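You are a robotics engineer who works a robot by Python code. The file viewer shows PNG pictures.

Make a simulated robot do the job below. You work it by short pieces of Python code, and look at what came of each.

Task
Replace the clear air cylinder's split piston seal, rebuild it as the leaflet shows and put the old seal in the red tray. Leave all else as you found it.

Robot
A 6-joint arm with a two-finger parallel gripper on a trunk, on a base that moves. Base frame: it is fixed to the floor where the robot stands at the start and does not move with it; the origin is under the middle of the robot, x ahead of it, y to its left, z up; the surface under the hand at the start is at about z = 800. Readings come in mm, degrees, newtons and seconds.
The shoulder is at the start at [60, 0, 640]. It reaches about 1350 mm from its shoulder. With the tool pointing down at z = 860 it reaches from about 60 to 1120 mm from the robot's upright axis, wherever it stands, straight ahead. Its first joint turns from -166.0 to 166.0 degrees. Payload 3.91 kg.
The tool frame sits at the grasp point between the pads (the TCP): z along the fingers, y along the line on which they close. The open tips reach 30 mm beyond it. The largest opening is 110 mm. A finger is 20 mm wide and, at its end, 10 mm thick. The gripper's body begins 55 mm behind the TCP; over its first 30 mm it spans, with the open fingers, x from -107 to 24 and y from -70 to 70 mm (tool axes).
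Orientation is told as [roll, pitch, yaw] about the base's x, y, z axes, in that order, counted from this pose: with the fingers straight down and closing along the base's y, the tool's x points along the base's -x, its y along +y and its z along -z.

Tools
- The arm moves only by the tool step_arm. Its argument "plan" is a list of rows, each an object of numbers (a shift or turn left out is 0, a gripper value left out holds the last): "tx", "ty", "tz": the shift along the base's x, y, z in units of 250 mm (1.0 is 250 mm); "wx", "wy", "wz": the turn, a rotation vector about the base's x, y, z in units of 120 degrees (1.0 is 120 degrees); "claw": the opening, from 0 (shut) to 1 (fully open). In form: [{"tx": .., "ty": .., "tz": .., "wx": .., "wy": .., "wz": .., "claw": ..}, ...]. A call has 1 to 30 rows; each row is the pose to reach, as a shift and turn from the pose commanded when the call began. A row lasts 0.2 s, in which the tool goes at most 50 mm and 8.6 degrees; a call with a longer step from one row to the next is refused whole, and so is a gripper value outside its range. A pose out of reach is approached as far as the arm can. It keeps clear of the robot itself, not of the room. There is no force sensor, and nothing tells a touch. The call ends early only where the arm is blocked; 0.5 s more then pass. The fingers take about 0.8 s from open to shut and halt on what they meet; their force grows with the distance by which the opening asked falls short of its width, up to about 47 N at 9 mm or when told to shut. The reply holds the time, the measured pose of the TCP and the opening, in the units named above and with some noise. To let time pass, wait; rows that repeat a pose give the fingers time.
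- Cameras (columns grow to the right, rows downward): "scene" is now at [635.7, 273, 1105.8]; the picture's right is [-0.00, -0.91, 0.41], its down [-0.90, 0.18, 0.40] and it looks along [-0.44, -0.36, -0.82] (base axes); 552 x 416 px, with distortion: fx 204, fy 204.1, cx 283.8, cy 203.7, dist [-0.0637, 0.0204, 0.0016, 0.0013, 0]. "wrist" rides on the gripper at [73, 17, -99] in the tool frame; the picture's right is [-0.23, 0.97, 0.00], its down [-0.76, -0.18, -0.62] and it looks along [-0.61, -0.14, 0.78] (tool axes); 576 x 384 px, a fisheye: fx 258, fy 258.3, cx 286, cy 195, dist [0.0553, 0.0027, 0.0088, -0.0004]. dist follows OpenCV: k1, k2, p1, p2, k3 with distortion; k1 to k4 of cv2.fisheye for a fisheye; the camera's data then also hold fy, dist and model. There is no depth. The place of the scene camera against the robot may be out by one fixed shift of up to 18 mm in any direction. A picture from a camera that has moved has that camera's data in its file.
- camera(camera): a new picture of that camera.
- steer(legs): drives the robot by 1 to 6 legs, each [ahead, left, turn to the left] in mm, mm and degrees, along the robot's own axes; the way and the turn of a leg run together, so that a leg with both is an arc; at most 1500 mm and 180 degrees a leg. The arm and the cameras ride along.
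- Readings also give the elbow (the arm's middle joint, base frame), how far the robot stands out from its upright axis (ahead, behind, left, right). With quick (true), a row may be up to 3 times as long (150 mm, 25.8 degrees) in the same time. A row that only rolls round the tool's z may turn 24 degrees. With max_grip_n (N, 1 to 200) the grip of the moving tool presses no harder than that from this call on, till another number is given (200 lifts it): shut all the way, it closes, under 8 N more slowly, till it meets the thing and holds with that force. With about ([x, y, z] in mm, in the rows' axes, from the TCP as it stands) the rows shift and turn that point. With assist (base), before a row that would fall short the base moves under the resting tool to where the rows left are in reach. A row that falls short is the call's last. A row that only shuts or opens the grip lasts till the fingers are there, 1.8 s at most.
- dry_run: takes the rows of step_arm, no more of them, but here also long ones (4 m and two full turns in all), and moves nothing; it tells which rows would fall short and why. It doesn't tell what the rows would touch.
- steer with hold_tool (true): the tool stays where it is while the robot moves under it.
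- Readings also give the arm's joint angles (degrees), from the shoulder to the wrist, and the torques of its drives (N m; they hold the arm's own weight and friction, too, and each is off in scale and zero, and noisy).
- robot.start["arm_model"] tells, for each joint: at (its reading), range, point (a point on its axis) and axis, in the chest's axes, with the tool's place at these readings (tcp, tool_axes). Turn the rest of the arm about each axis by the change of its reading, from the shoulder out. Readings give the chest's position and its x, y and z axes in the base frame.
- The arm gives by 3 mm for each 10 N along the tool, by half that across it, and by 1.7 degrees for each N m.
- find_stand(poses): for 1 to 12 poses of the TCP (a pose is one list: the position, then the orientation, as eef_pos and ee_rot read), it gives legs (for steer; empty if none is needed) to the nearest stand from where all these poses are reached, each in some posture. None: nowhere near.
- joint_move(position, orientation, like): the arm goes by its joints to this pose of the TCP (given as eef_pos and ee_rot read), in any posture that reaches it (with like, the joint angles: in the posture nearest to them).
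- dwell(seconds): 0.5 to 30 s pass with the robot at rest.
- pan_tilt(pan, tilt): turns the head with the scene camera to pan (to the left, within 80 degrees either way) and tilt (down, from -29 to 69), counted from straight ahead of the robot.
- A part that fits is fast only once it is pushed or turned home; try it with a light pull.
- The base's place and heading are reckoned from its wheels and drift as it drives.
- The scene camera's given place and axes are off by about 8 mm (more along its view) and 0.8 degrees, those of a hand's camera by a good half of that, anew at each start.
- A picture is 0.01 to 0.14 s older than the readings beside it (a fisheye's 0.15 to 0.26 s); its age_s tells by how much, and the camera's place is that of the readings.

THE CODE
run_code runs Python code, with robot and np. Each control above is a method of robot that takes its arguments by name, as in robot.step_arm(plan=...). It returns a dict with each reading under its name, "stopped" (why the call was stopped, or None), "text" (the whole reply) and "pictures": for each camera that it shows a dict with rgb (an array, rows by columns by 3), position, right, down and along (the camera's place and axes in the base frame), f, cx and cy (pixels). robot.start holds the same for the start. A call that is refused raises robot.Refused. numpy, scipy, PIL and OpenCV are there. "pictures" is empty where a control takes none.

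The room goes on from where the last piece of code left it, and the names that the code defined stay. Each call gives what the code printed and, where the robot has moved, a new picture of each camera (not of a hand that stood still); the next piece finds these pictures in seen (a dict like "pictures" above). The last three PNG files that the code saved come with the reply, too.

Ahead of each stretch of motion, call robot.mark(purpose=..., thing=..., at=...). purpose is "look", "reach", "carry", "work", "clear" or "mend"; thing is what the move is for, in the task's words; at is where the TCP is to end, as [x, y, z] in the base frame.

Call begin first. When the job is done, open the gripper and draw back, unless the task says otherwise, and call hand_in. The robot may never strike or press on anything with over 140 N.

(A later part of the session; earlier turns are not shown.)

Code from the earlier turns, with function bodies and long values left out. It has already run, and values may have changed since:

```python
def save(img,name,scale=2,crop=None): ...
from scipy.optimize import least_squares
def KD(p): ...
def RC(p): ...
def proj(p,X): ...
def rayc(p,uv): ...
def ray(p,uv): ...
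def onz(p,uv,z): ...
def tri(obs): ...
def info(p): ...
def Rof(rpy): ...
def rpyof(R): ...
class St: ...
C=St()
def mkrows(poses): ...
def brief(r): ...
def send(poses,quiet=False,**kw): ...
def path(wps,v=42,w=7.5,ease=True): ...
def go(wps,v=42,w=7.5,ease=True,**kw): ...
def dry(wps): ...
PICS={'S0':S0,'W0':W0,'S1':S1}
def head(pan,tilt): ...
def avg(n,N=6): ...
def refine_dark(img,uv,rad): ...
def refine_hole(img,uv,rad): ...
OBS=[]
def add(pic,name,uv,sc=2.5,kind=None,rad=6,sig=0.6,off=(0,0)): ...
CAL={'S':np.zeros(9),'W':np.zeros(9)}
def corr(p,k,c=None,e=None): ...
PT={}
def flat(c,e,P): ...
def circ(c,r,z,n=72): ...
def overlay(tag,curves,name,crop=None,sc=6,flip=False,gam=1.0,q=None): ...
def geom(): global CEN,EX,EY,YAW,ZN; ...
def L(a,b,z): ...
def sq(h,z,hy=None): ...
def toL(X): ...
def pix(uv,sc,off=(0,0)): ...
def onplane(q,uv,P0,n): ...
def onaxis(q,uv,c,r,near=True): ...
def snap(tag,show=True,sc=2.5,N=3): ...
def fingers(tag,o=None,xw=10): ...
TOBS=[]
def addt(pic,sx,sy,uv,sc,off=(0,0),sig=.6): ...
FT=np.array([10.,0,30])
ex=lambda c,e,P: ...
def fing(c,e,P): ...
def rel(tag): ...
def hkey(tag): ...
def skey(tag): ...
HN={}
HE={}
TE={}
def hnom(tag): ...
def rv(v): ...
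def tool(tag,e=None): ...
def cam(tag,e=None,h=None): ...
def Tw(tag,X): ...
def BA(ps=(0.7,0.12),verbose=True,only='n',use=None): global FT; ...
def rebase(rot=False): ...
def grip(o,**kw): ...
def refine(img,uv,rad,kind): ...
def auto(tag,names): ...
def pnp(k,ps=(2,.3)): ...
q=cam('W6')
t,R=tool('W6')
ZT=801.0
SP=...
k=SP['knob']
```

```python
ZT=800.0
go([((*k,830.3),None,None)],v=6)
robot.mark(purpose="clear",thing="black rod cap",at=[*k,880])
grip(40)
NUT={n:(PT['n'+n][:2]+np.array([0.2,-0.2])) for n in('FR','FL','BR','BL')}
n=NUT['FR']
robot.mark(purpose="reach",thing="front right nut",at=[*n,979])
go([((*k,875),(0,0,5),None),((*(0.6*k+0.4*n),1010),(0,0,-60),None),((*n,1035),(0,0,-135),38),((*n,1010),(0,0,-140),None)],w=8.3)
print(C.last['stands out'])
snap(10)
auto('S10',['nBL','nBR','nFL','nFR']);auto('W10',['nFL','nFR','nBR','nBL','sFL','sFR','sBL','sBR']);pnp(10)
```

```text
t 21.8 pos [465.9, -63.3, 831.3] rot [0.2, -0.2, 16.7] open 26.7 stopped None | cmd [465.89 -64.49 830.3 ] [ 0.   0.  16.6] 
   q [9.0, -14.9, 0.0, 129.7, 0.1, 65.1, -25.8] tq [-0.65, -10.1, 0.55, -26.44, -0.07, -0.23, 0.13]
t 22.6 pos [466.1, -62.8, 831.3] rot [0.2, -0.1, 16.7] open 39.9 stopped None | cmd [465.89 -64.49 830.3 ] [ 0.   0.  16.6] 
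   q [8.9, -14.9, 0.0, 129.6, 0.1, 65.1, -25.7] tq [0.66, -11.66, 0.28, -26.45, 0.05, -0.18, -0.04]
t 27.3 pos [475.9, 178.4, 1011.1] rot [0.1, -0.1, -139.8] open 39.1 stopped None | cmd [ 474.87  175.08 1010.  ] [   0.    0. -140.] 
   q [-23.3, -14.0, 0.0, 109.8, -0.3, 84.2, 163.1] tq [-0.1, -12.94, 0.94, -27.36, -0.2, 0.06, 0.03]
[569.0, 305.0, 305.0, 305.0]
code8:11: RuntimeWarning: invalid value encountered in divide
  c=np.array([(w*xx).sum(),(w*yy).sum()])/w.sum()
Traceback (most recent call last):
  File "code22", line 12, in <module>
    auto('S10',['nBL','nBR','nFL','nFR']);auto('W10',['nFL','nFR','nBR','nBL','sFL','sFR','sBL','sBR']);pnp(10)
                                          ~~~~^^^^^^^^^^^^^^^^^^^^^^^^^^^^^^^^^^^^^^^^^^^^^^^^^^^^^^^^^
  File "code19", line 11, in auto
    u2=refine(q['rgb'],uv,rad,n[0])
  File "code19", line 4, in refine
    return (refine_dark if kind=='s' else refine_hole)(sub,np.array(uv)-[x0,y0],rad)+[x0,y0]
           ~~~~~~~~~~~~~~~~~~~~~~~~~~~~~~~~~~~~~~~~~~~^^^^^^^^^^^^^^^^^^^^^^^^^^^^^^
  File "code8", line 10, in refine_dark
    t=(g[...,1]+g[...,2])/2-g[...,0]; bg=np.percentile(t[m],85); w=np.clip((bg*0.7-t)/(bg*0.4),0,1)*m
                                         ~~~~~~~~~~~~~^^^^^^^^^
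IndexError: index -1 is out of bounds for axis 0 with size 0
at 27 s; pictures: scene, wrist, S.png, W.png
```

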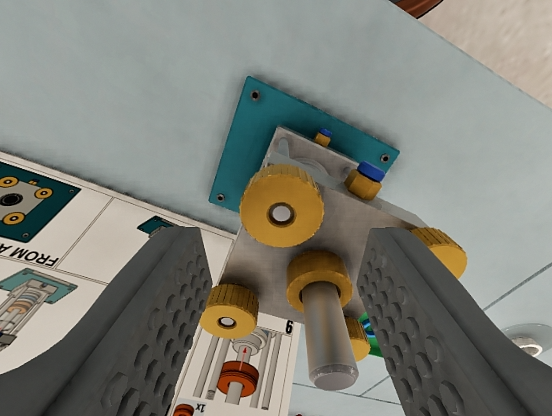

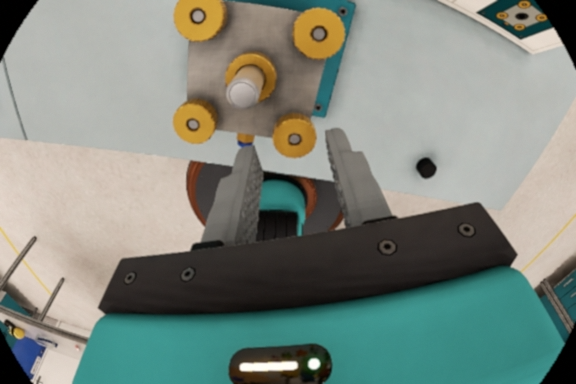

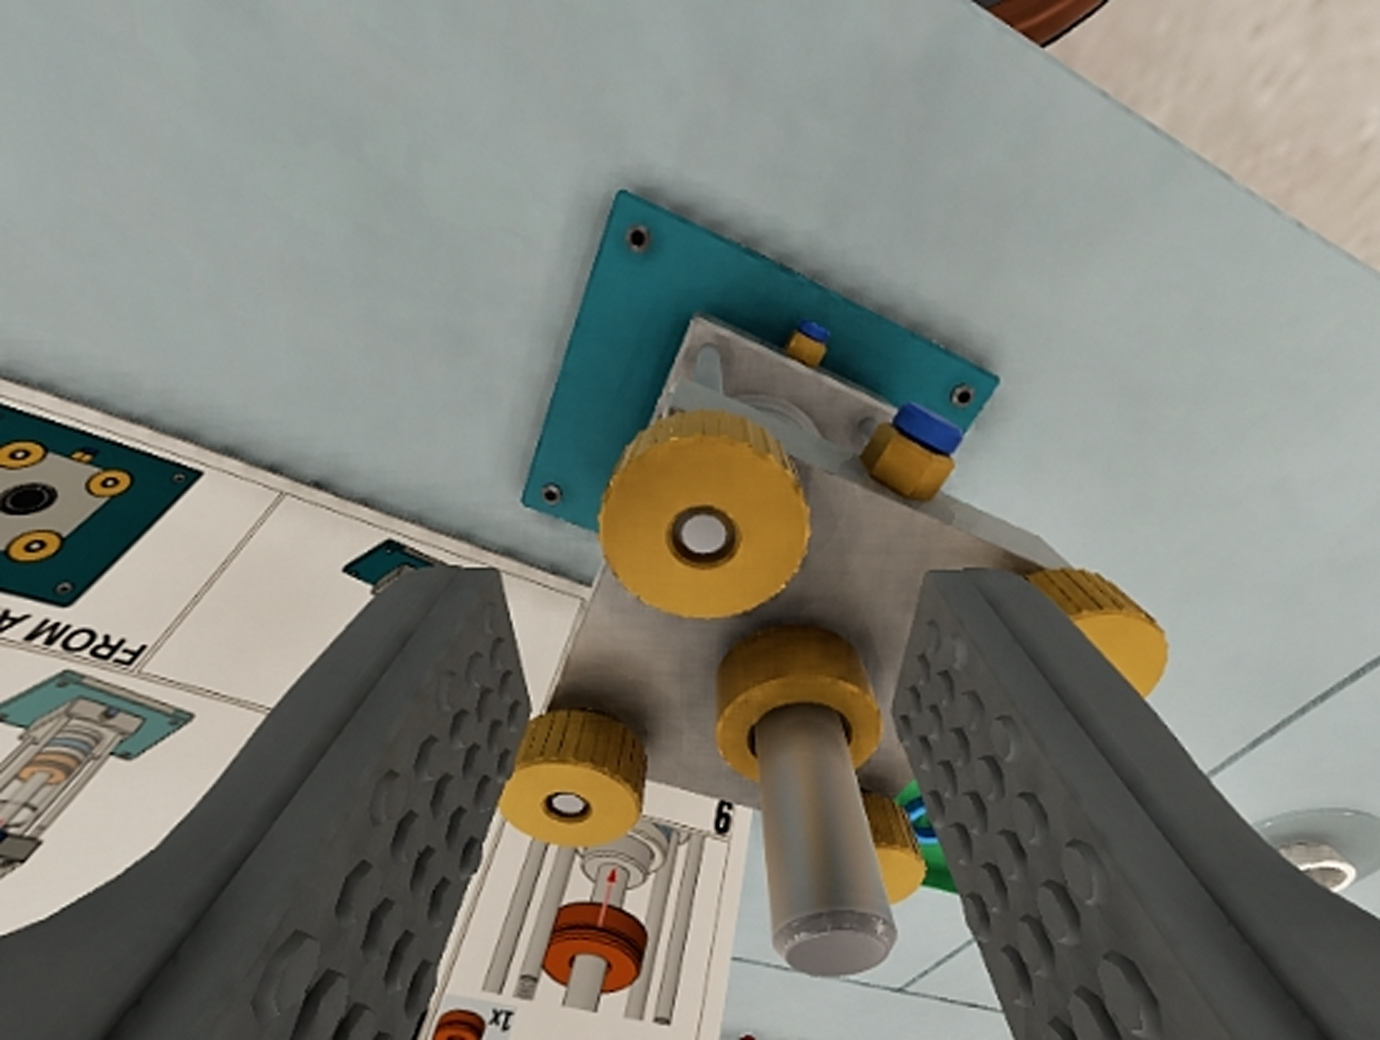

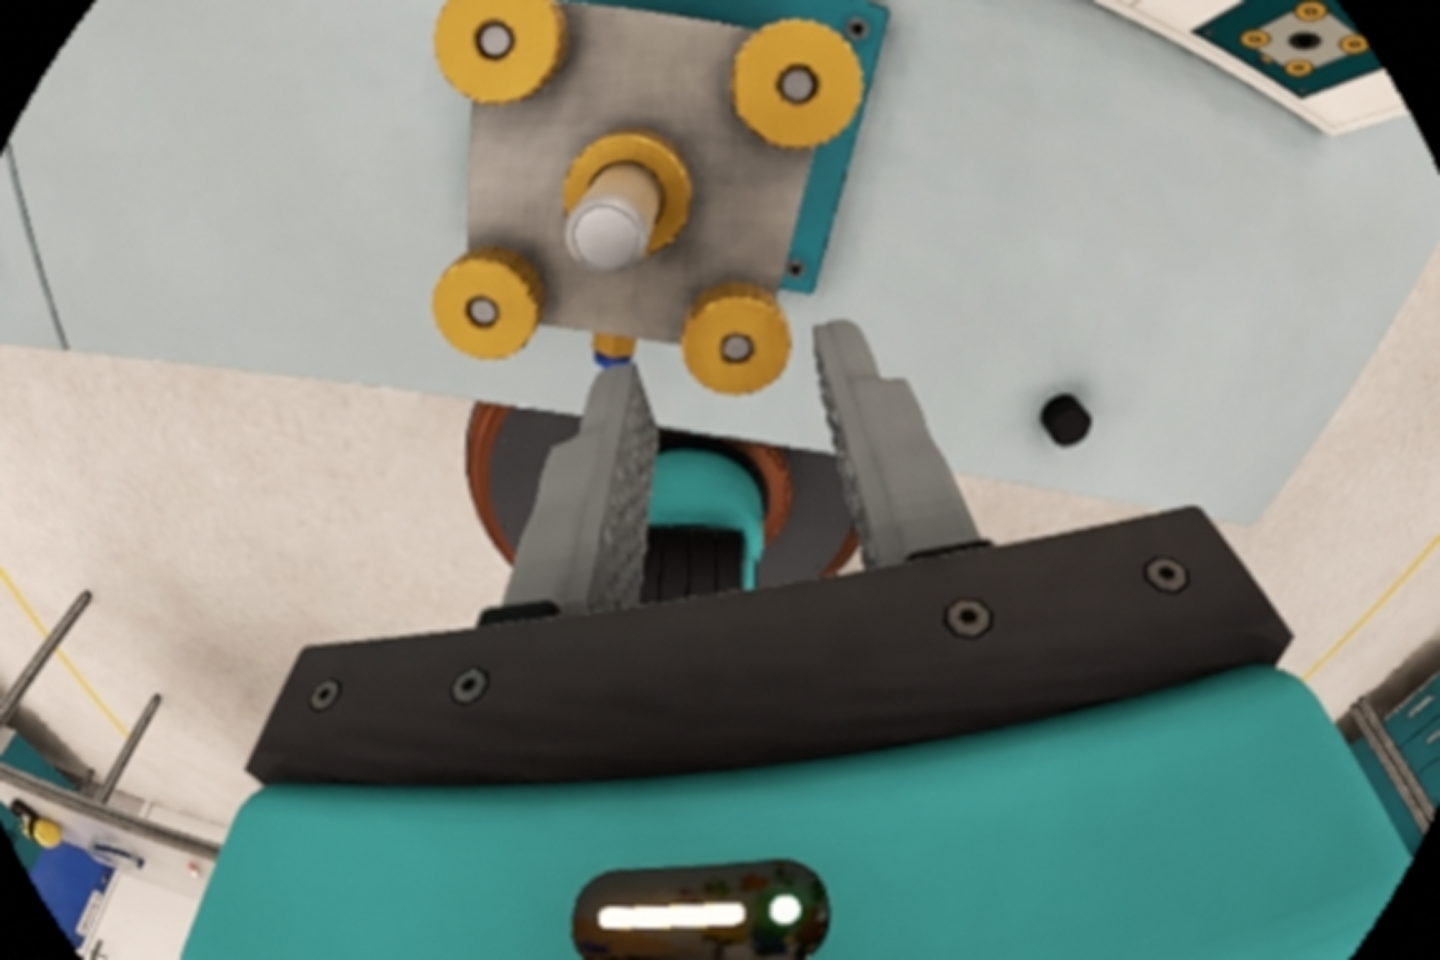

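```python
SH=np.array([12.,9,-2]);HN.clear();HE.clear()
def hnom(tag):
    k=hkey(tag)
    if k not in HN:
        p=PICS[tag];R=Rof(p['rot'])
        c=np.r_[CAL[tag[0]][:6],0,0,0];q=corr(p,tag[0],c);HN[k]=((q['position']-p['tcp'])@R,R.T@RC(q));HE[k]=np.zeros(6)
    return HN[k]
def cam(tag,e=None,h=None,sh=None):
    t,R=tool(tag,e);hp,hR=hnom(tag);h=HE[hkey(tag)] if h is None else h
    q=dict(PICS[tag]);q['position']=t+R@(hp+h[:3])+((SH if sh is None else sh) if tag[0]=='S' else 0);q['right'],q['down'],q['along']=(R@hR@rv(h[3:])).T;return q
for k_ in ('W4','S4','S0','S2','S3'): hnom(k_)
def auto(tag,names):
    q=cam(tag)
    for n in names:
        OBS[:]=[o for o in OBS if not(o[0]==tag and o[1]==n)]
        uv=proj(q,PT[n])[0]; R_=7.5 if n[0]=='n' else 7.0
        rad=np.max(np.linalg.norm(proj(q,circ(PT[n],R_,PT[n][2],12))-uv,axis=1))
        if not(4<uv[0]<q['rgb'].shape[1]-4 and 4<uv[1]<q['rgb'].shape[0]-4): continue
        try:
            with np.errstate(all='ignore'): u2=refine(q['rgb'],uv,rad,n[0])
        except Exception: continue
        if np.isfinite(u2).all() and np.linalg.norm(u2-uv)<1.2*rad: OBS.append((tag,n,u2,.35))
def BA(ps=(1.0,0.15),verbose=True,only='n',use=None):
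    global FT,SH
    O=[o for o in OBS if use is None or use(o[0])]
    names=sorted({o[1] for o in O}); names=[n for n in names if sum(o[1]==n for o in O)>1]
    pics=sorted({o[0] for o in O}); [hnom(k) for k in pics]
    hk=sorted({hkey(k) for k in pics}); sk=sorted({skey(k) for k in pics})
    X0=[PT[n] if n in PT else tri([(cam(o[0]),o[2]) for o in O if o[1]==n])[0] for n in names]
    x0=np.r_[FT,SH,np.ravel([HE[k] for k in hk]),np.ravel([TE.get(k,np.zeros(6)) for k in sk]),np.ravel(X0)]
    by={k:[o for o in O if o[0]==k and o[1] in names] for k in pics}
    i1=6+6*len(hk);i2=i1+6*len(sk)
    def un(x): return x[:3],x[3:6],dict(zip(hk,x[6:i1].reshape(-1,6))),dict(zip(sk,x[i1:i2].reshape(-1,6))),dict(zip(names,x[i2:].reshape(-1,3)))
    def f(x):
        F,sh,h,e,P=un(x);res=[]
        for k in pics:
            q=cam(k,e[skey(k)],h[hkey(k)],sh)
            if by[k]: res.append(((proj(q,[P[o[1]] for o in by[k]])-[o[2] for o in by[k]])/np.array([o[3] for o in by[k]])[:,None]).ravel())
            tt=[o for o in TOBS if o[0]==k]
            if tt:
                t,R=tool(k,e[skey(k)]);X=np.array([[o[1]*F[0],o[2]*(PICS[k]['open']/2+F[1]),F[2]] for o in tt])@R.T+t
                res.append(((proj(q,X)-[o[3] for o in tt])/np.array([o[4] for o in tt])[:,None]).ravel())
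        for k in sk: res.append(e[k]/np.repeat(ps,3))
        for k in hk: res.append(h[k]/[2.5,2.5,2.5,.4,.4,.4])
        res.append((F-[10,0,30])/[2,1,1]);res.append(sh/10); res.append(flat(0,0,P))
        return np.concatenate(res)
    sol=least_squares(f,x0,loss='soft_l1',f_scale=2)
    FT,SH,h,e,P=un(sol.x);HE.update(h);TE.update(e);PT.update(P)
    sd=np.sqrt(np.diag(np.linalg.pinv(sol.jac.T@sol.jac)));Fs,shs,hs,_,Ps=un(sd)
    print('cost',sol.cost,'n',len(sol.fun)-len(x0),'F',FT,Fs,'SH',SH,shs)
    for k in hk: print(k,HN[k][0]+h[k][:3],h[k],'sd',hs[k])
    for n in names:
        if only is None or n[0] in only: print(n,P[n],'sd',Ps[n])
    if verbose:
        for k in pics: print(k,e[skey(k)],' '.join('%s:%.1f'%(o[1],np.linalg.norm(proj(cam(k),P[o[1]])[0]-o[2])) for o in by[k]))
OBS[:]=[o for o in OBS if o[0][1:]!='10']
add('S10','nFR',(704,535),kind='n',rad=21);add('S10','nBR',(567,803),kind='n',rad=11);add('S10','sFR',(637,237),kind='s',rad=8);add('S10','sFL',(962,396),kind='s',rad=7);add('S10','sBR',(551,494),kind='s',rad=6.5)
add('W10','nBL',(495,40),kind='n',rad=11);add('W10','nBR',(797,84),kind='n',rad=11);add('W10','nFL',(483,311),kind='n',rad=9);add('W10','nFR',(736,347),kind='n',rad=9);add('W10','sBR',(857,27),kind='s',rad=6);add('W10','sFR',(796,268),kind='s',rad=4.5)
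for sx,sy,uv in[(-1,1,(498,571)),(1,1,(530,705)),(-1,-1,(926,573)),(1,-1,(896,708))]: addt('S10',sx,sy,uv,2.5,sig=.8)
for sx,sy,uv in[(-1,1,(632,770)),(-1,-1,(864,770))]: addt('S7',sx,sy,uv,2.5,sig=.8)
for sx,sy,uv in[(1,-1,(470,620)),(1,1,(725,565))]: addt('W7',sx,sy,uv,5,(170,20),sig=.6)
TOBS[:]=[o for o in TOBS if o[0]!='W0']
BA(only='ns');geom()
```

```text
cost 51.16681458943161 n 186 F [ 9.22  0.85 30.26] [0.11 0.13 0.88] SH [12.12  9.21 -1.48] [0.1  0.09 1.44]
S-24,26 [-55.43 -49.38 -19.89] [-0.24  0.13  0.63 -0.23 -0.1   0.13] sd [0.84 0.79 1.3  0.19 0.18 0.17]
S0,28 [-51.86  -0.21 -10.53] [ 0.28 -0.34  1.43 -0.13 -0.05  0.03] sd [0.31 0.18 1.2  0.11 0.11 0.12]
S3,-22 [-153.65    5.24  -27.14] [ 0.64  1.91 -0.44  0.05 -0.16  0.06] sd [1.15 1.03 1.33 0.18 0.19 0.2 ]
S35,15 [-78.1   69.27 -26.58] [ 1.08  0.51  0.15 -0.21 -0.33 -0.21] sd [0.94 0.9  1.31 0.16 0.16 0.16]
W [  71.65   12.08 -100.54] [ 1.29 -0.79  0.02  0.04  0.23  0.16] sd [0.45 0.32 1.06 0.11 0.11 0.12]
nBL [519.3  257.62 962.05] sd [0.47 0.49 0.99]
nBR [538.15 194.38 961.83] sd [0.47 0.44 0.97]
nFL [455.86 238.82 961.76] sd [0.49 0.47 0.98]
nFR [474.87 175.4  961.73] sd [0.46 0.45 0.98]
sBL [530.8  302.   812.08] sd [0.6  0.69 1.24]
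sBR [572.07 164.32 812.53] sd [0.62 0.53 1.23]
sFL [421.39 269.53 812.42] sd [0.64 0.65 1.25]
sFR [462.89 131.72 812.06] sd [0.57 0.56 1.23]
seal [617.85 509.11 809.23] sd [1.16 1.79 2.2 ]
S0 [-0.38 -0.44  0.11  0.02 -0.06  0.1 ] nBL:0.1 nBR:0.1 nFR:0.1 sBL:0.0 sBR:0.1 sFL:0.1 leafBL:0.4 edge:0.2
S1 [-0.38 -0.44  0.11  0.02 -0.06  0.1 ] sBL:0.6 sFL:0.7 leafBL:0.5 foot:0.3 T:0.8 seal:0.6 edge:1.0
S10 [-0.62 -0.73  0.22 -0.07 -0.02  0.02] nFR:0.3 nBR:0.3 sFR:0.3 sFL:0.2 sBR:0.2
S2 [ 0.44 -0.25  0.77 -0.02  0.01 -0.3 ] nBR:0.2 nFR:0.1 nFL:0.1 sBR:0.2 sFR:0.3 sFL:0.1 T:0.3 edge:0.2
S3 [ 0.84 -0.53 -0.86 -0.09  0.04 -0.16] nBL:0.3 nBR:0.3 sBR:0.1 leafBR:0.1 T:0.8 seal:0.1
S4 [-0.02  0.87  1.03 -0.06 -0.06 -0.01] nBL:0.0 nBR:0.1 nFL:0.1 nFR:0.0 sBL:0.1 sBR:0.1 leafBL:0.5 edge:0.4
S5 [ 0.23  0.66 -0.47 -0.01 -0.01 -0.02] nBL:0.2 nBR:0.1 sBL:0.2 sBR:0.1
S6 [ 0.68 -0.09 -1.12  0.11  0.06  0.1 ] nBL:0.1 sBL:0.1 sBR:0.3
S7 [-1.3   0.56  0.27  0.13  0.12  0.06] nBL:0.1 nBR:0.2 nFL:0.1 nFR:0.2 sBL:0.2 sBR:0.1
W0 [-0.38 -0.44  0.11  0.02 -0.06  0.1 ] nBL:0.0 nBR:0.0 nFR:0.1 sBL:0.1 sBR:0.2 leafBL:0.9 foot:0.7 T:0.7 seal:0.2
W10 [-0.62 -0.73  0.22 -0.07 -0.02  0.02] nBL:0.2 nBR:0.2 nFL:0.2 nFR:0.4 sBR:0.7 sFR:1.3
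W3 [ 0.84 -0.53 -0.86 -0.09  0.04 -0.16] sFR:0.2 sFL:0.3 sBR:1.0 leafBR:0.5
W4 [-0.02  0.87  1.03 -0.06 -0.06 -0.01] nFR:0.1 nFL:0.1 nBR:0.3 sFR:0.2 sFL:0.1 sBL:0.2 seal:0.5 leafBR:0.6
W5 [ 0.23  0.66 -0.47 -0.01 -0.01 -0.02] nFL:0.3 sFL:0.3 sFR:0.3
W6 [ 0.68 -0.09 -1.12  0.11  0.06  0.1 ] nFL:0.4 sFL:0.2 sFR:0.2
W7 [-1.3   0.56  0.27  0.13  0.12  0.06] nFL:0.1 nFR:0.3 sFL:0.2 sFR:0.2 sBL:0.2
[497.04 216.55] 961.8437013157438 16.62366434926183 66.12029987802029 66.09991298719648
at 27 s; pictures: none, as the robot has not moved
```

```python
NUT={n:PT['n'+n][:2].copy() for n in('FR','FL','BR','BL')}
n=NUT['FR'];C.p=tool('W10')[0].copy()
go([((*n,992),None,None),((*n,978.5),None,None)],v=14)
grip(0)
def spin(dy,dz=0,step=20,**kw):
    N=int(np.ceil(abs(dy)/step));y0=C.yaw;p0=C.p.copy()
    ps=[(p0+[0,0,dz*(i+1)/N],Rof([0,0,y0+dy*(i+1)/N]),None) for i in range(N)]
    r=send(ps,**kw);C.yaw=y0+dy;return r
snap(11,show=False)
robot.mark(purpose="work",thing="front right nut",at=[*n,979])
spin(160,step=16)
print(C.last['stands out'])
snap(12,show=False)
save(PICS['S11']['rgb'],'a.png',2.5);save(PICS['S12']['rgb'],'b.png',2.5);save(np.hstack([PICS['W11']['rgb'][60:240,200:400],PICS['W12']['rgb'][60:240,200:400]]),'c.png',4)
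```

```text
t 28.5 pos [475.9, 175.3, 976.9] rot [0.1, -0.1, -139.8] open 39.1 stopped None | cmd [474.87 175.4  978.5 ] [   0.    0. -140.] 
   q [-23.1, -14.0, 0.0, 113.2, -0.3, 80.7, 162.9] tq [-0.33, -12.59, 0.18, -27.09, -0.11, 0.06, 0.1]
t 29.0 pos [475.8, 175.7, 976.8] rot [0.1, -0.2, -139.8] open 26.5 stopped None | cmd [474.87 175.4  978.5 ] [   0.    0. -140.] 
   q [-23.1, -14.0, 0.0, 113.2, -0.3, 80.7, 162.9] tq [-0.46, -13.2, 0.41, -27.09, 0.1, 0.39, 0.05]
t 31.6 pos [473.6, 175.1, 977.6] rot [0.1, 0.1, 20.4] open 26.5 stopped None | cmd [474.87 175.4  978.5 ] [ 0.  0. 20.] 
   q [-22.9, -14.0, 0.0, 113.2, 0.1, 80.8, 2.4] tq [1.74, -11.36, 0.53, -28.74, -1.1, -1.42, 0.04]
[591.0, 305.0, 305.0, 305.0]
at 32 s; pictures: scene, wrist, a.png, b.png, c.png
```

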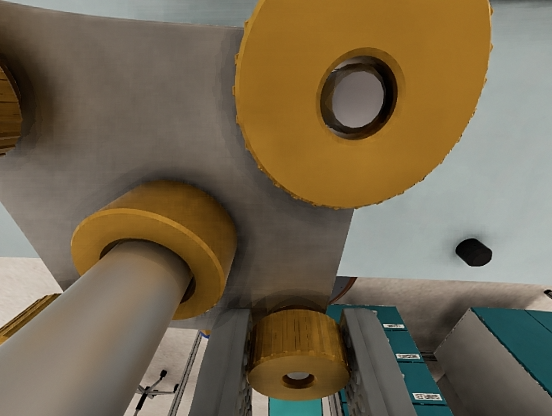

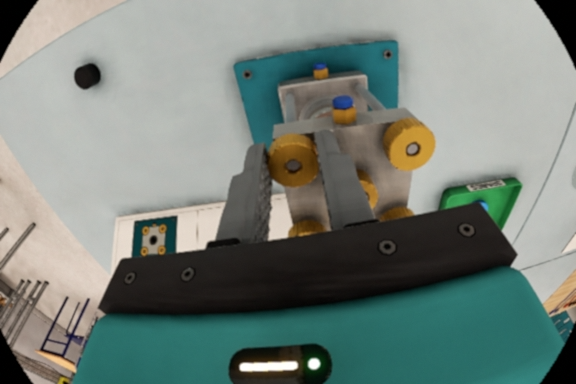

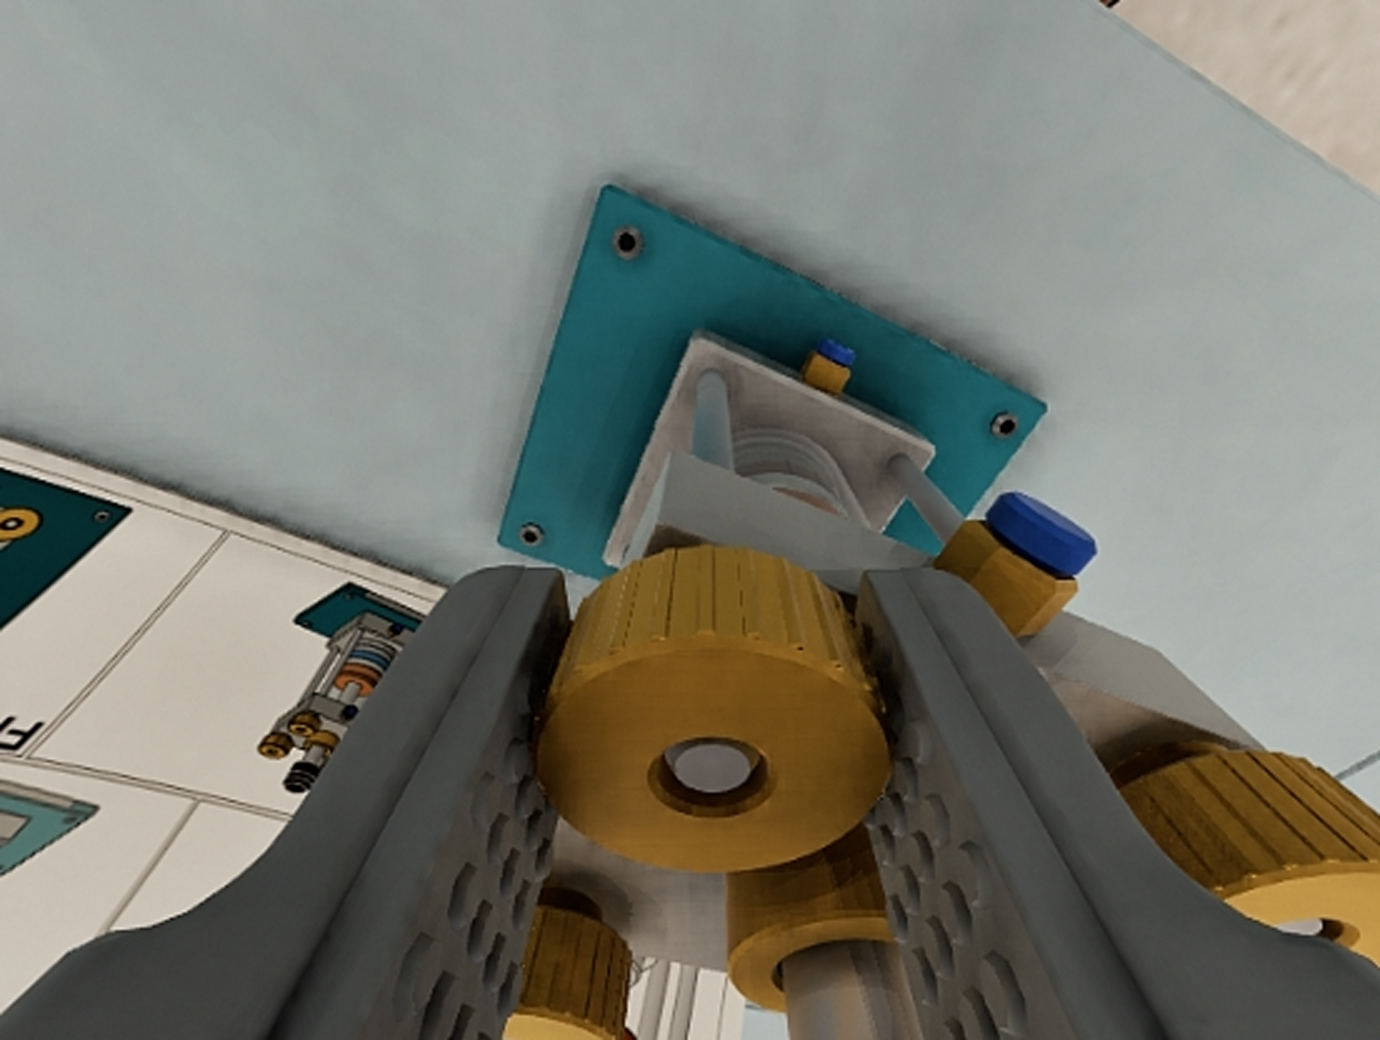

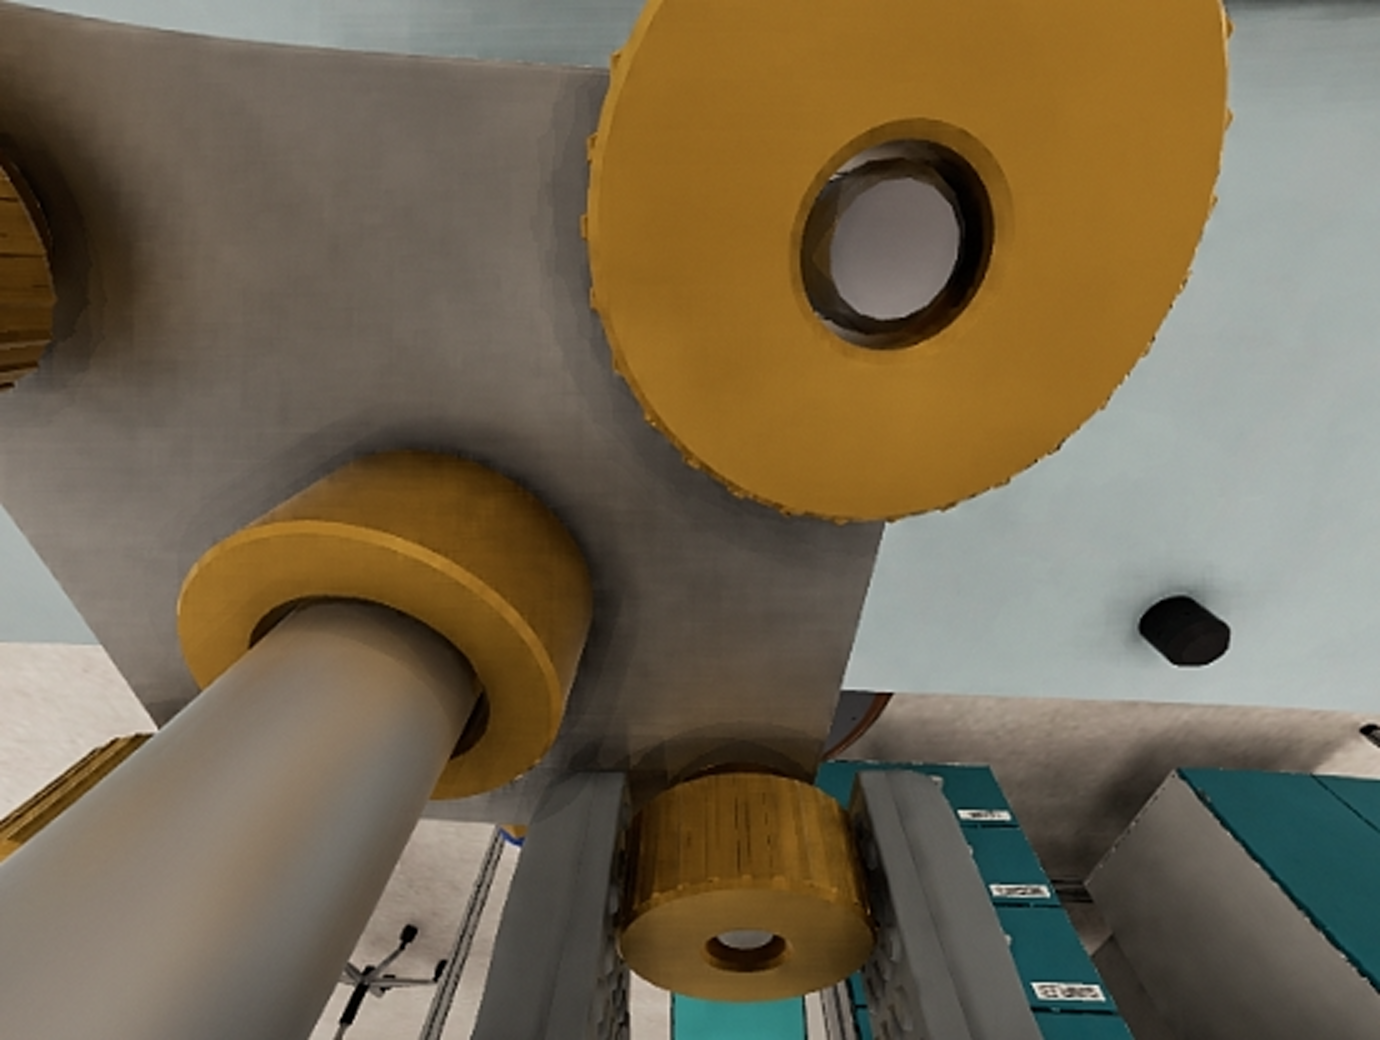

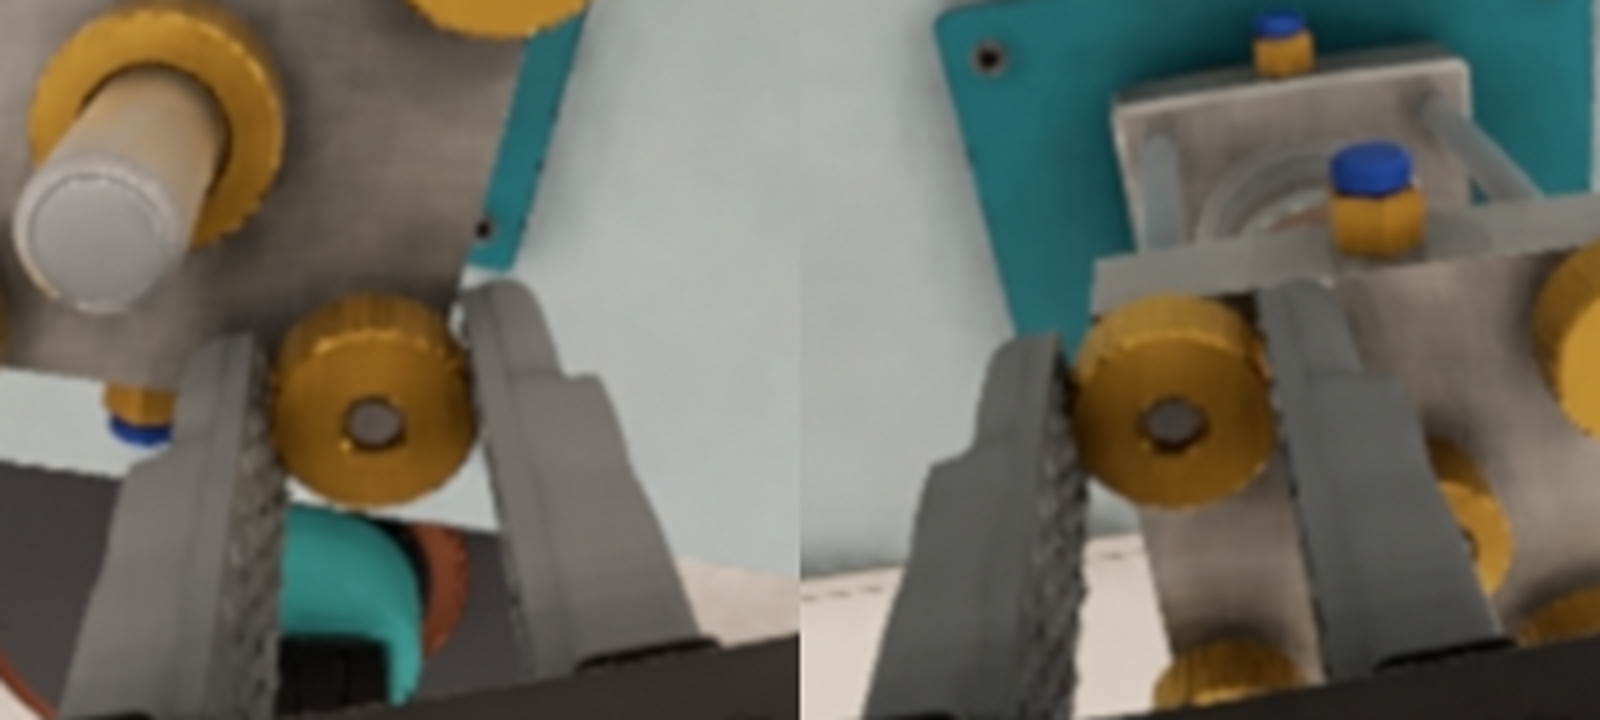

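```python
spin(168,dz=1.2,step=21)
print(C.last['stands out'])
snap(13,show=False)
go([(C.p+[0,0,3],None,None)],v=3)
snap(14,show=False)
save(PICS['S13']['rgb'],'a.png',2.5);save(PICS['S14']['rgb'],'b.png',2.5);save(np.hstack([PICS['W13']['rgb'][60:240,200:400],PICS['W14']['rgb'][60:240,200:400]]),'c.png',4)
```

```text
t 33.7 pos [476.5, 175.3, 979.1] rot [0.0, -0.1, -171.6] open 26.5 stopped None | cmd [474.87 175.4  979.7 ] [   0.    0. -172.] 
   q [-22.9, -14.0, 0.0, 113.1, 0.0, 80.9, -165.4] tq [1.26, -14.99, 1.32, -27.36, -1.62, 1.04, 0.12]
[578.0, 305.0, 305.0, 305.0]
t 34.1 pos [476.5, 175.3, 979.1] rot [0.0, -0.2, -171.6] open 26.5 stopped None | cmd [474.87 175.4  982.7 ] [   0.    0. -172.] 
   q [-22.9, -14.0, 0.0, 113.1, 0.0, 80.9, -165.5] tq [2.86, -19.42, 0.51, -34.64, -1.81, 0.46, -0.04]
at 34 s; pictures: scene, wrist, a.png, b.png, c.png
```

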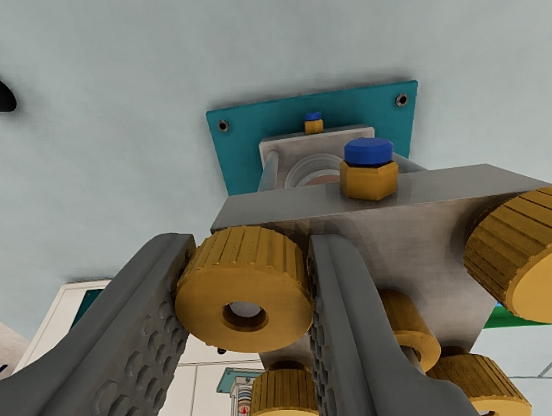

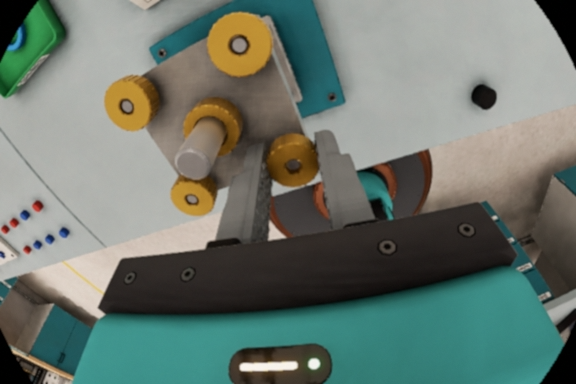

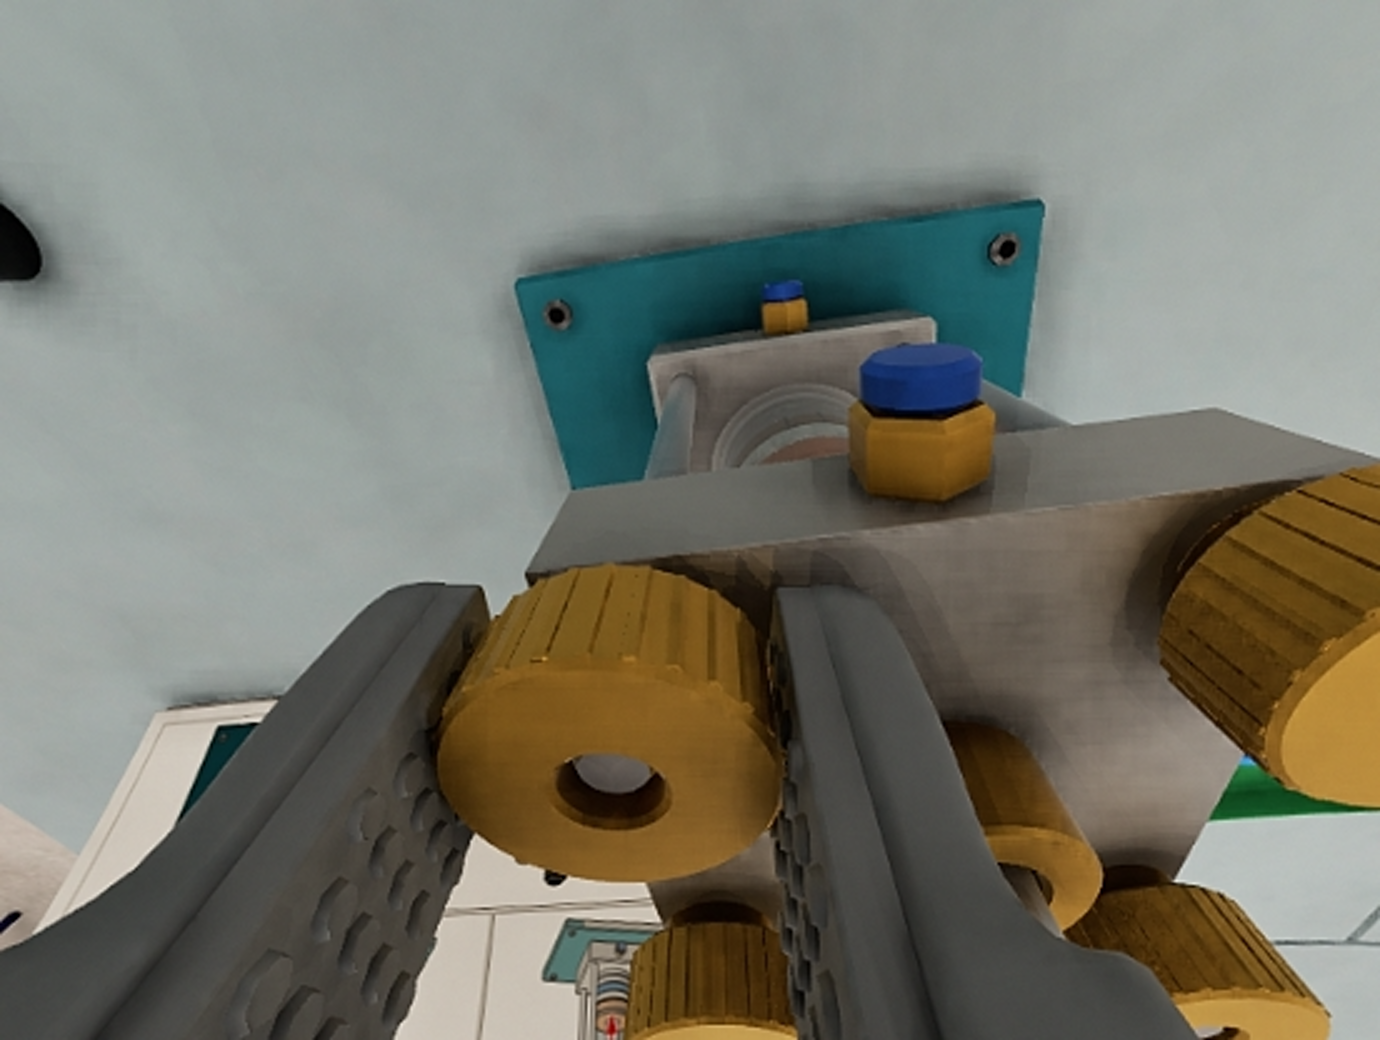

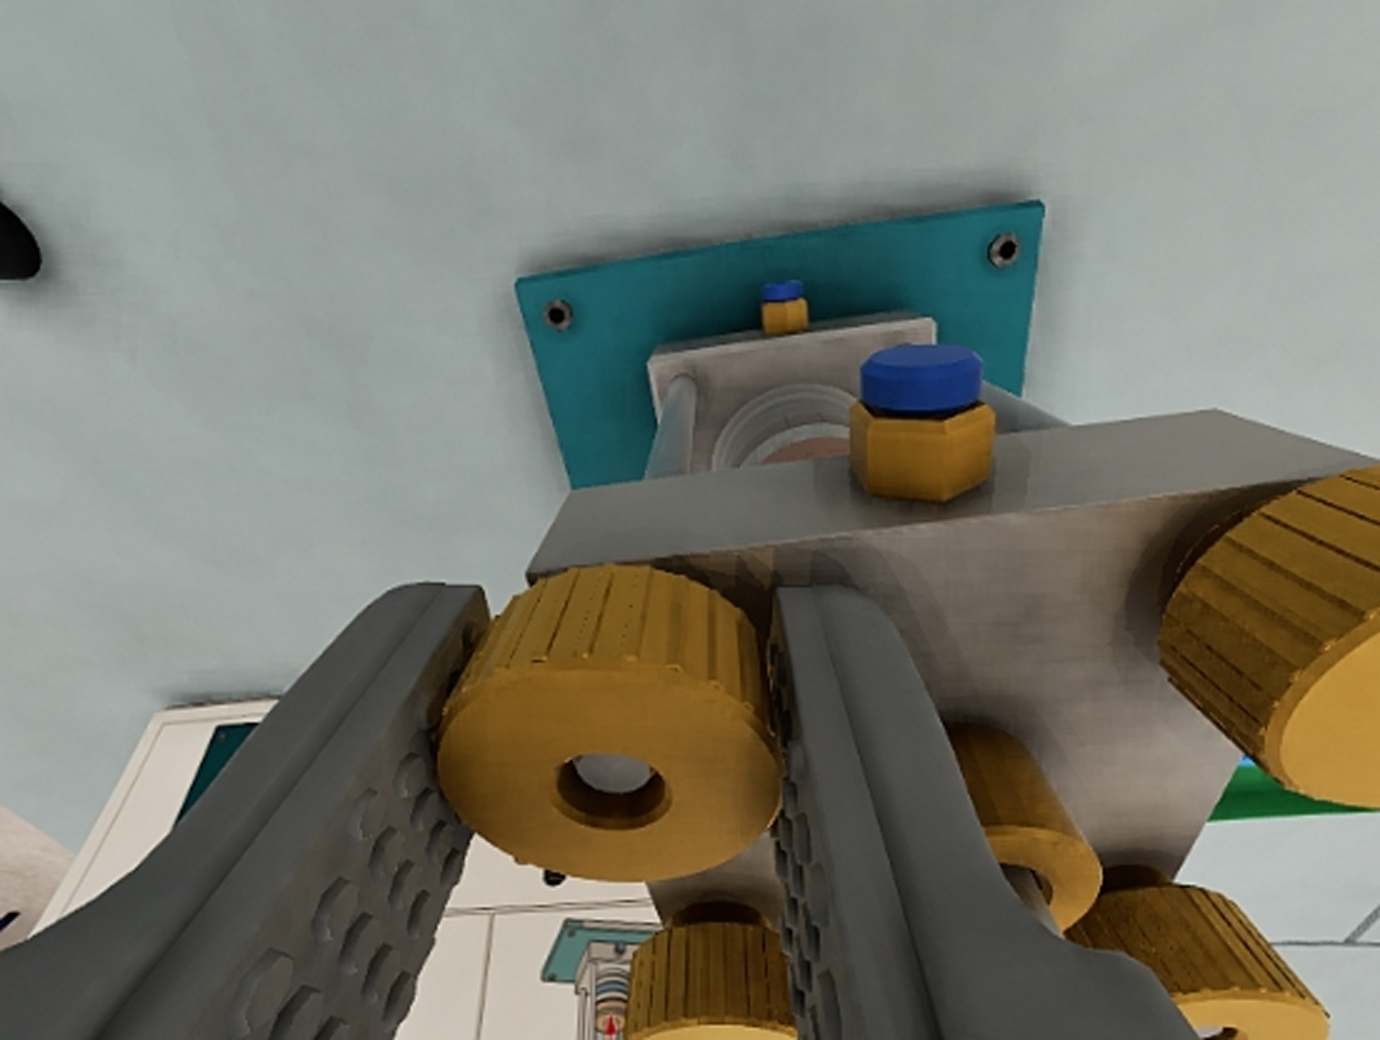

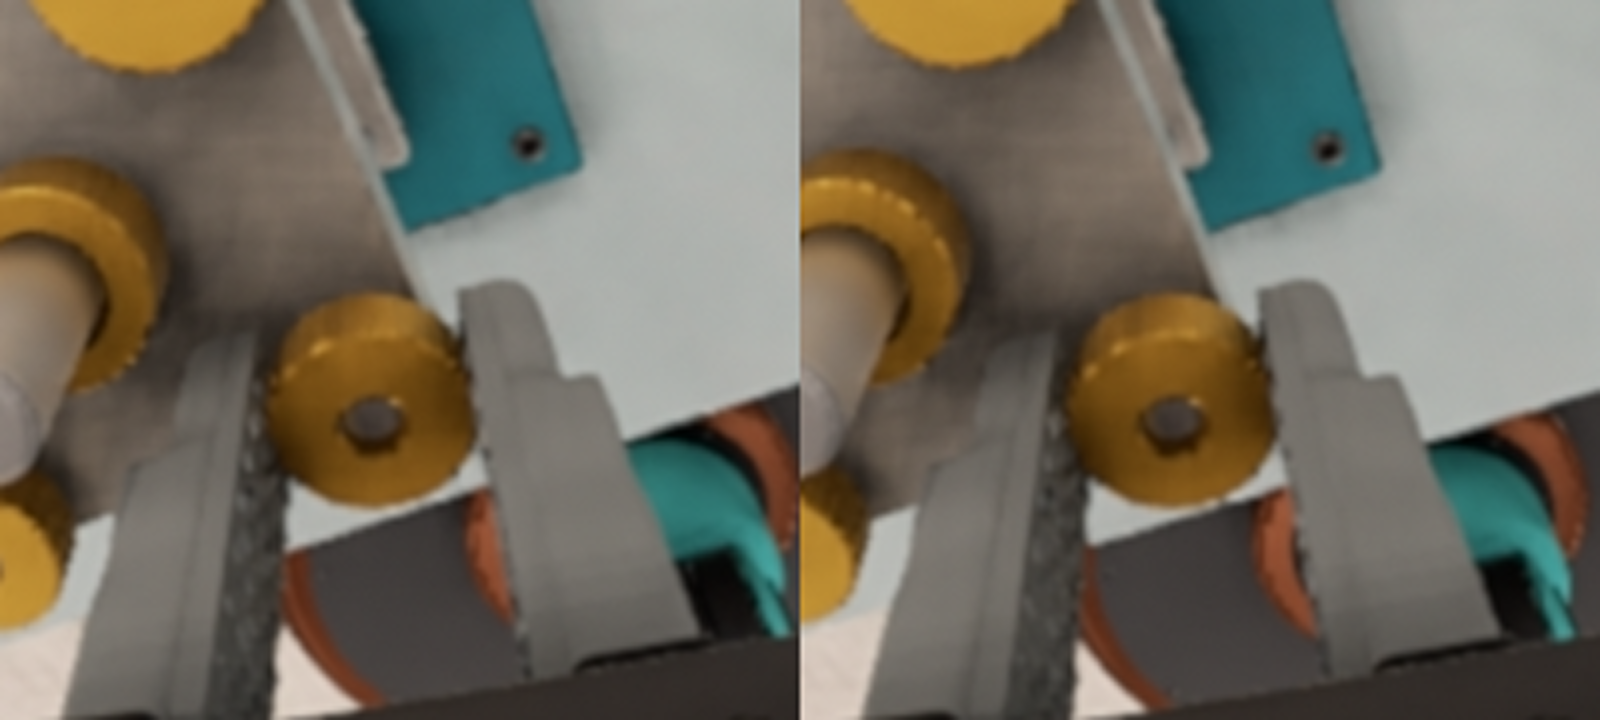

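```python
robot.mark(purpose="work",thing="front right nut",at=[*n,983])
send([(C.p-[0,0,3],C.R,None)],quiet=True)
grip(34,quiet=True)
spin(-328,step=23.5)
grip(0)
spin(110,dz=2.6,step=22)
snap(15,show=False)
spin(110,dz=0.4,step=22)
snap(16,show=False)
save(PICS['S15']['rgb'],'a.png',2.5);save(PICS['S16']['rgb'],'b.png',2.5);save(np.hstack([PICS['W15']['rgb'][60:240,200:400],PICS['W16']['rgb'][60:240,200:400]]),'c.png',4)
```

```text
t 38.6 pos [475.8, 173.2, 980.4] rot [0.2, -0.2, -140.1] open 33.7 stopped None | cmd [474.87 175.4  979.7 ] [   0.    0. -140.] 
   q [-22.9, -14.0, 0.0, 113.0, -0.3, 81.1, 163.1] tq [-0.89, -12.71, 0.28, -27.01, -0.14, 0.39, 0.44]
t 39.1 pos [474.0, 174.9, 979.7] rot [0.0, -0.1, -140.1] open 26.6 stopped None | cmd [474.87 175.4  979.7 ] [   0.    0. -140.] 
   q [-22.9, -14.0, 0.0, 113.1, -0.1, 81.1, 163.0] tq [0.04, -10.0, 1.06, -29.35, -0.96, -1.42, 0.01]
t 40.7 pos [475.5, 175.5, 980.4] rot [0.0, -0.2, -30.1] open 26.6 stopped None | cmd [474.87 175.4  982.3 ] [  0.   0. -30.] 
   q [-22.8, -14.1, 0.0, 113.0, 0.0, 80.8, 52.8] tq [2.48, -15.86, 0.92, -31.48, -1.87, 0.34, 0.17]
t 42.2 pos [475.3, 175.8, 980.3] rot [0.2, -0.5, 80.1] open 26.6 stopped None | cmd [474.87 175.4  982.7 ] [ 0.  0. 80.] 
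   q [-22.7, -14.1, 0.0, 113.0, 0.5, 80.8, -57.3] tq [2.84, -15.05, 0.65, -28.61, -2.14, 1.12, 0.01]
at 42 s; pictures: scene, wrist, a.png, b.png, c.png
```

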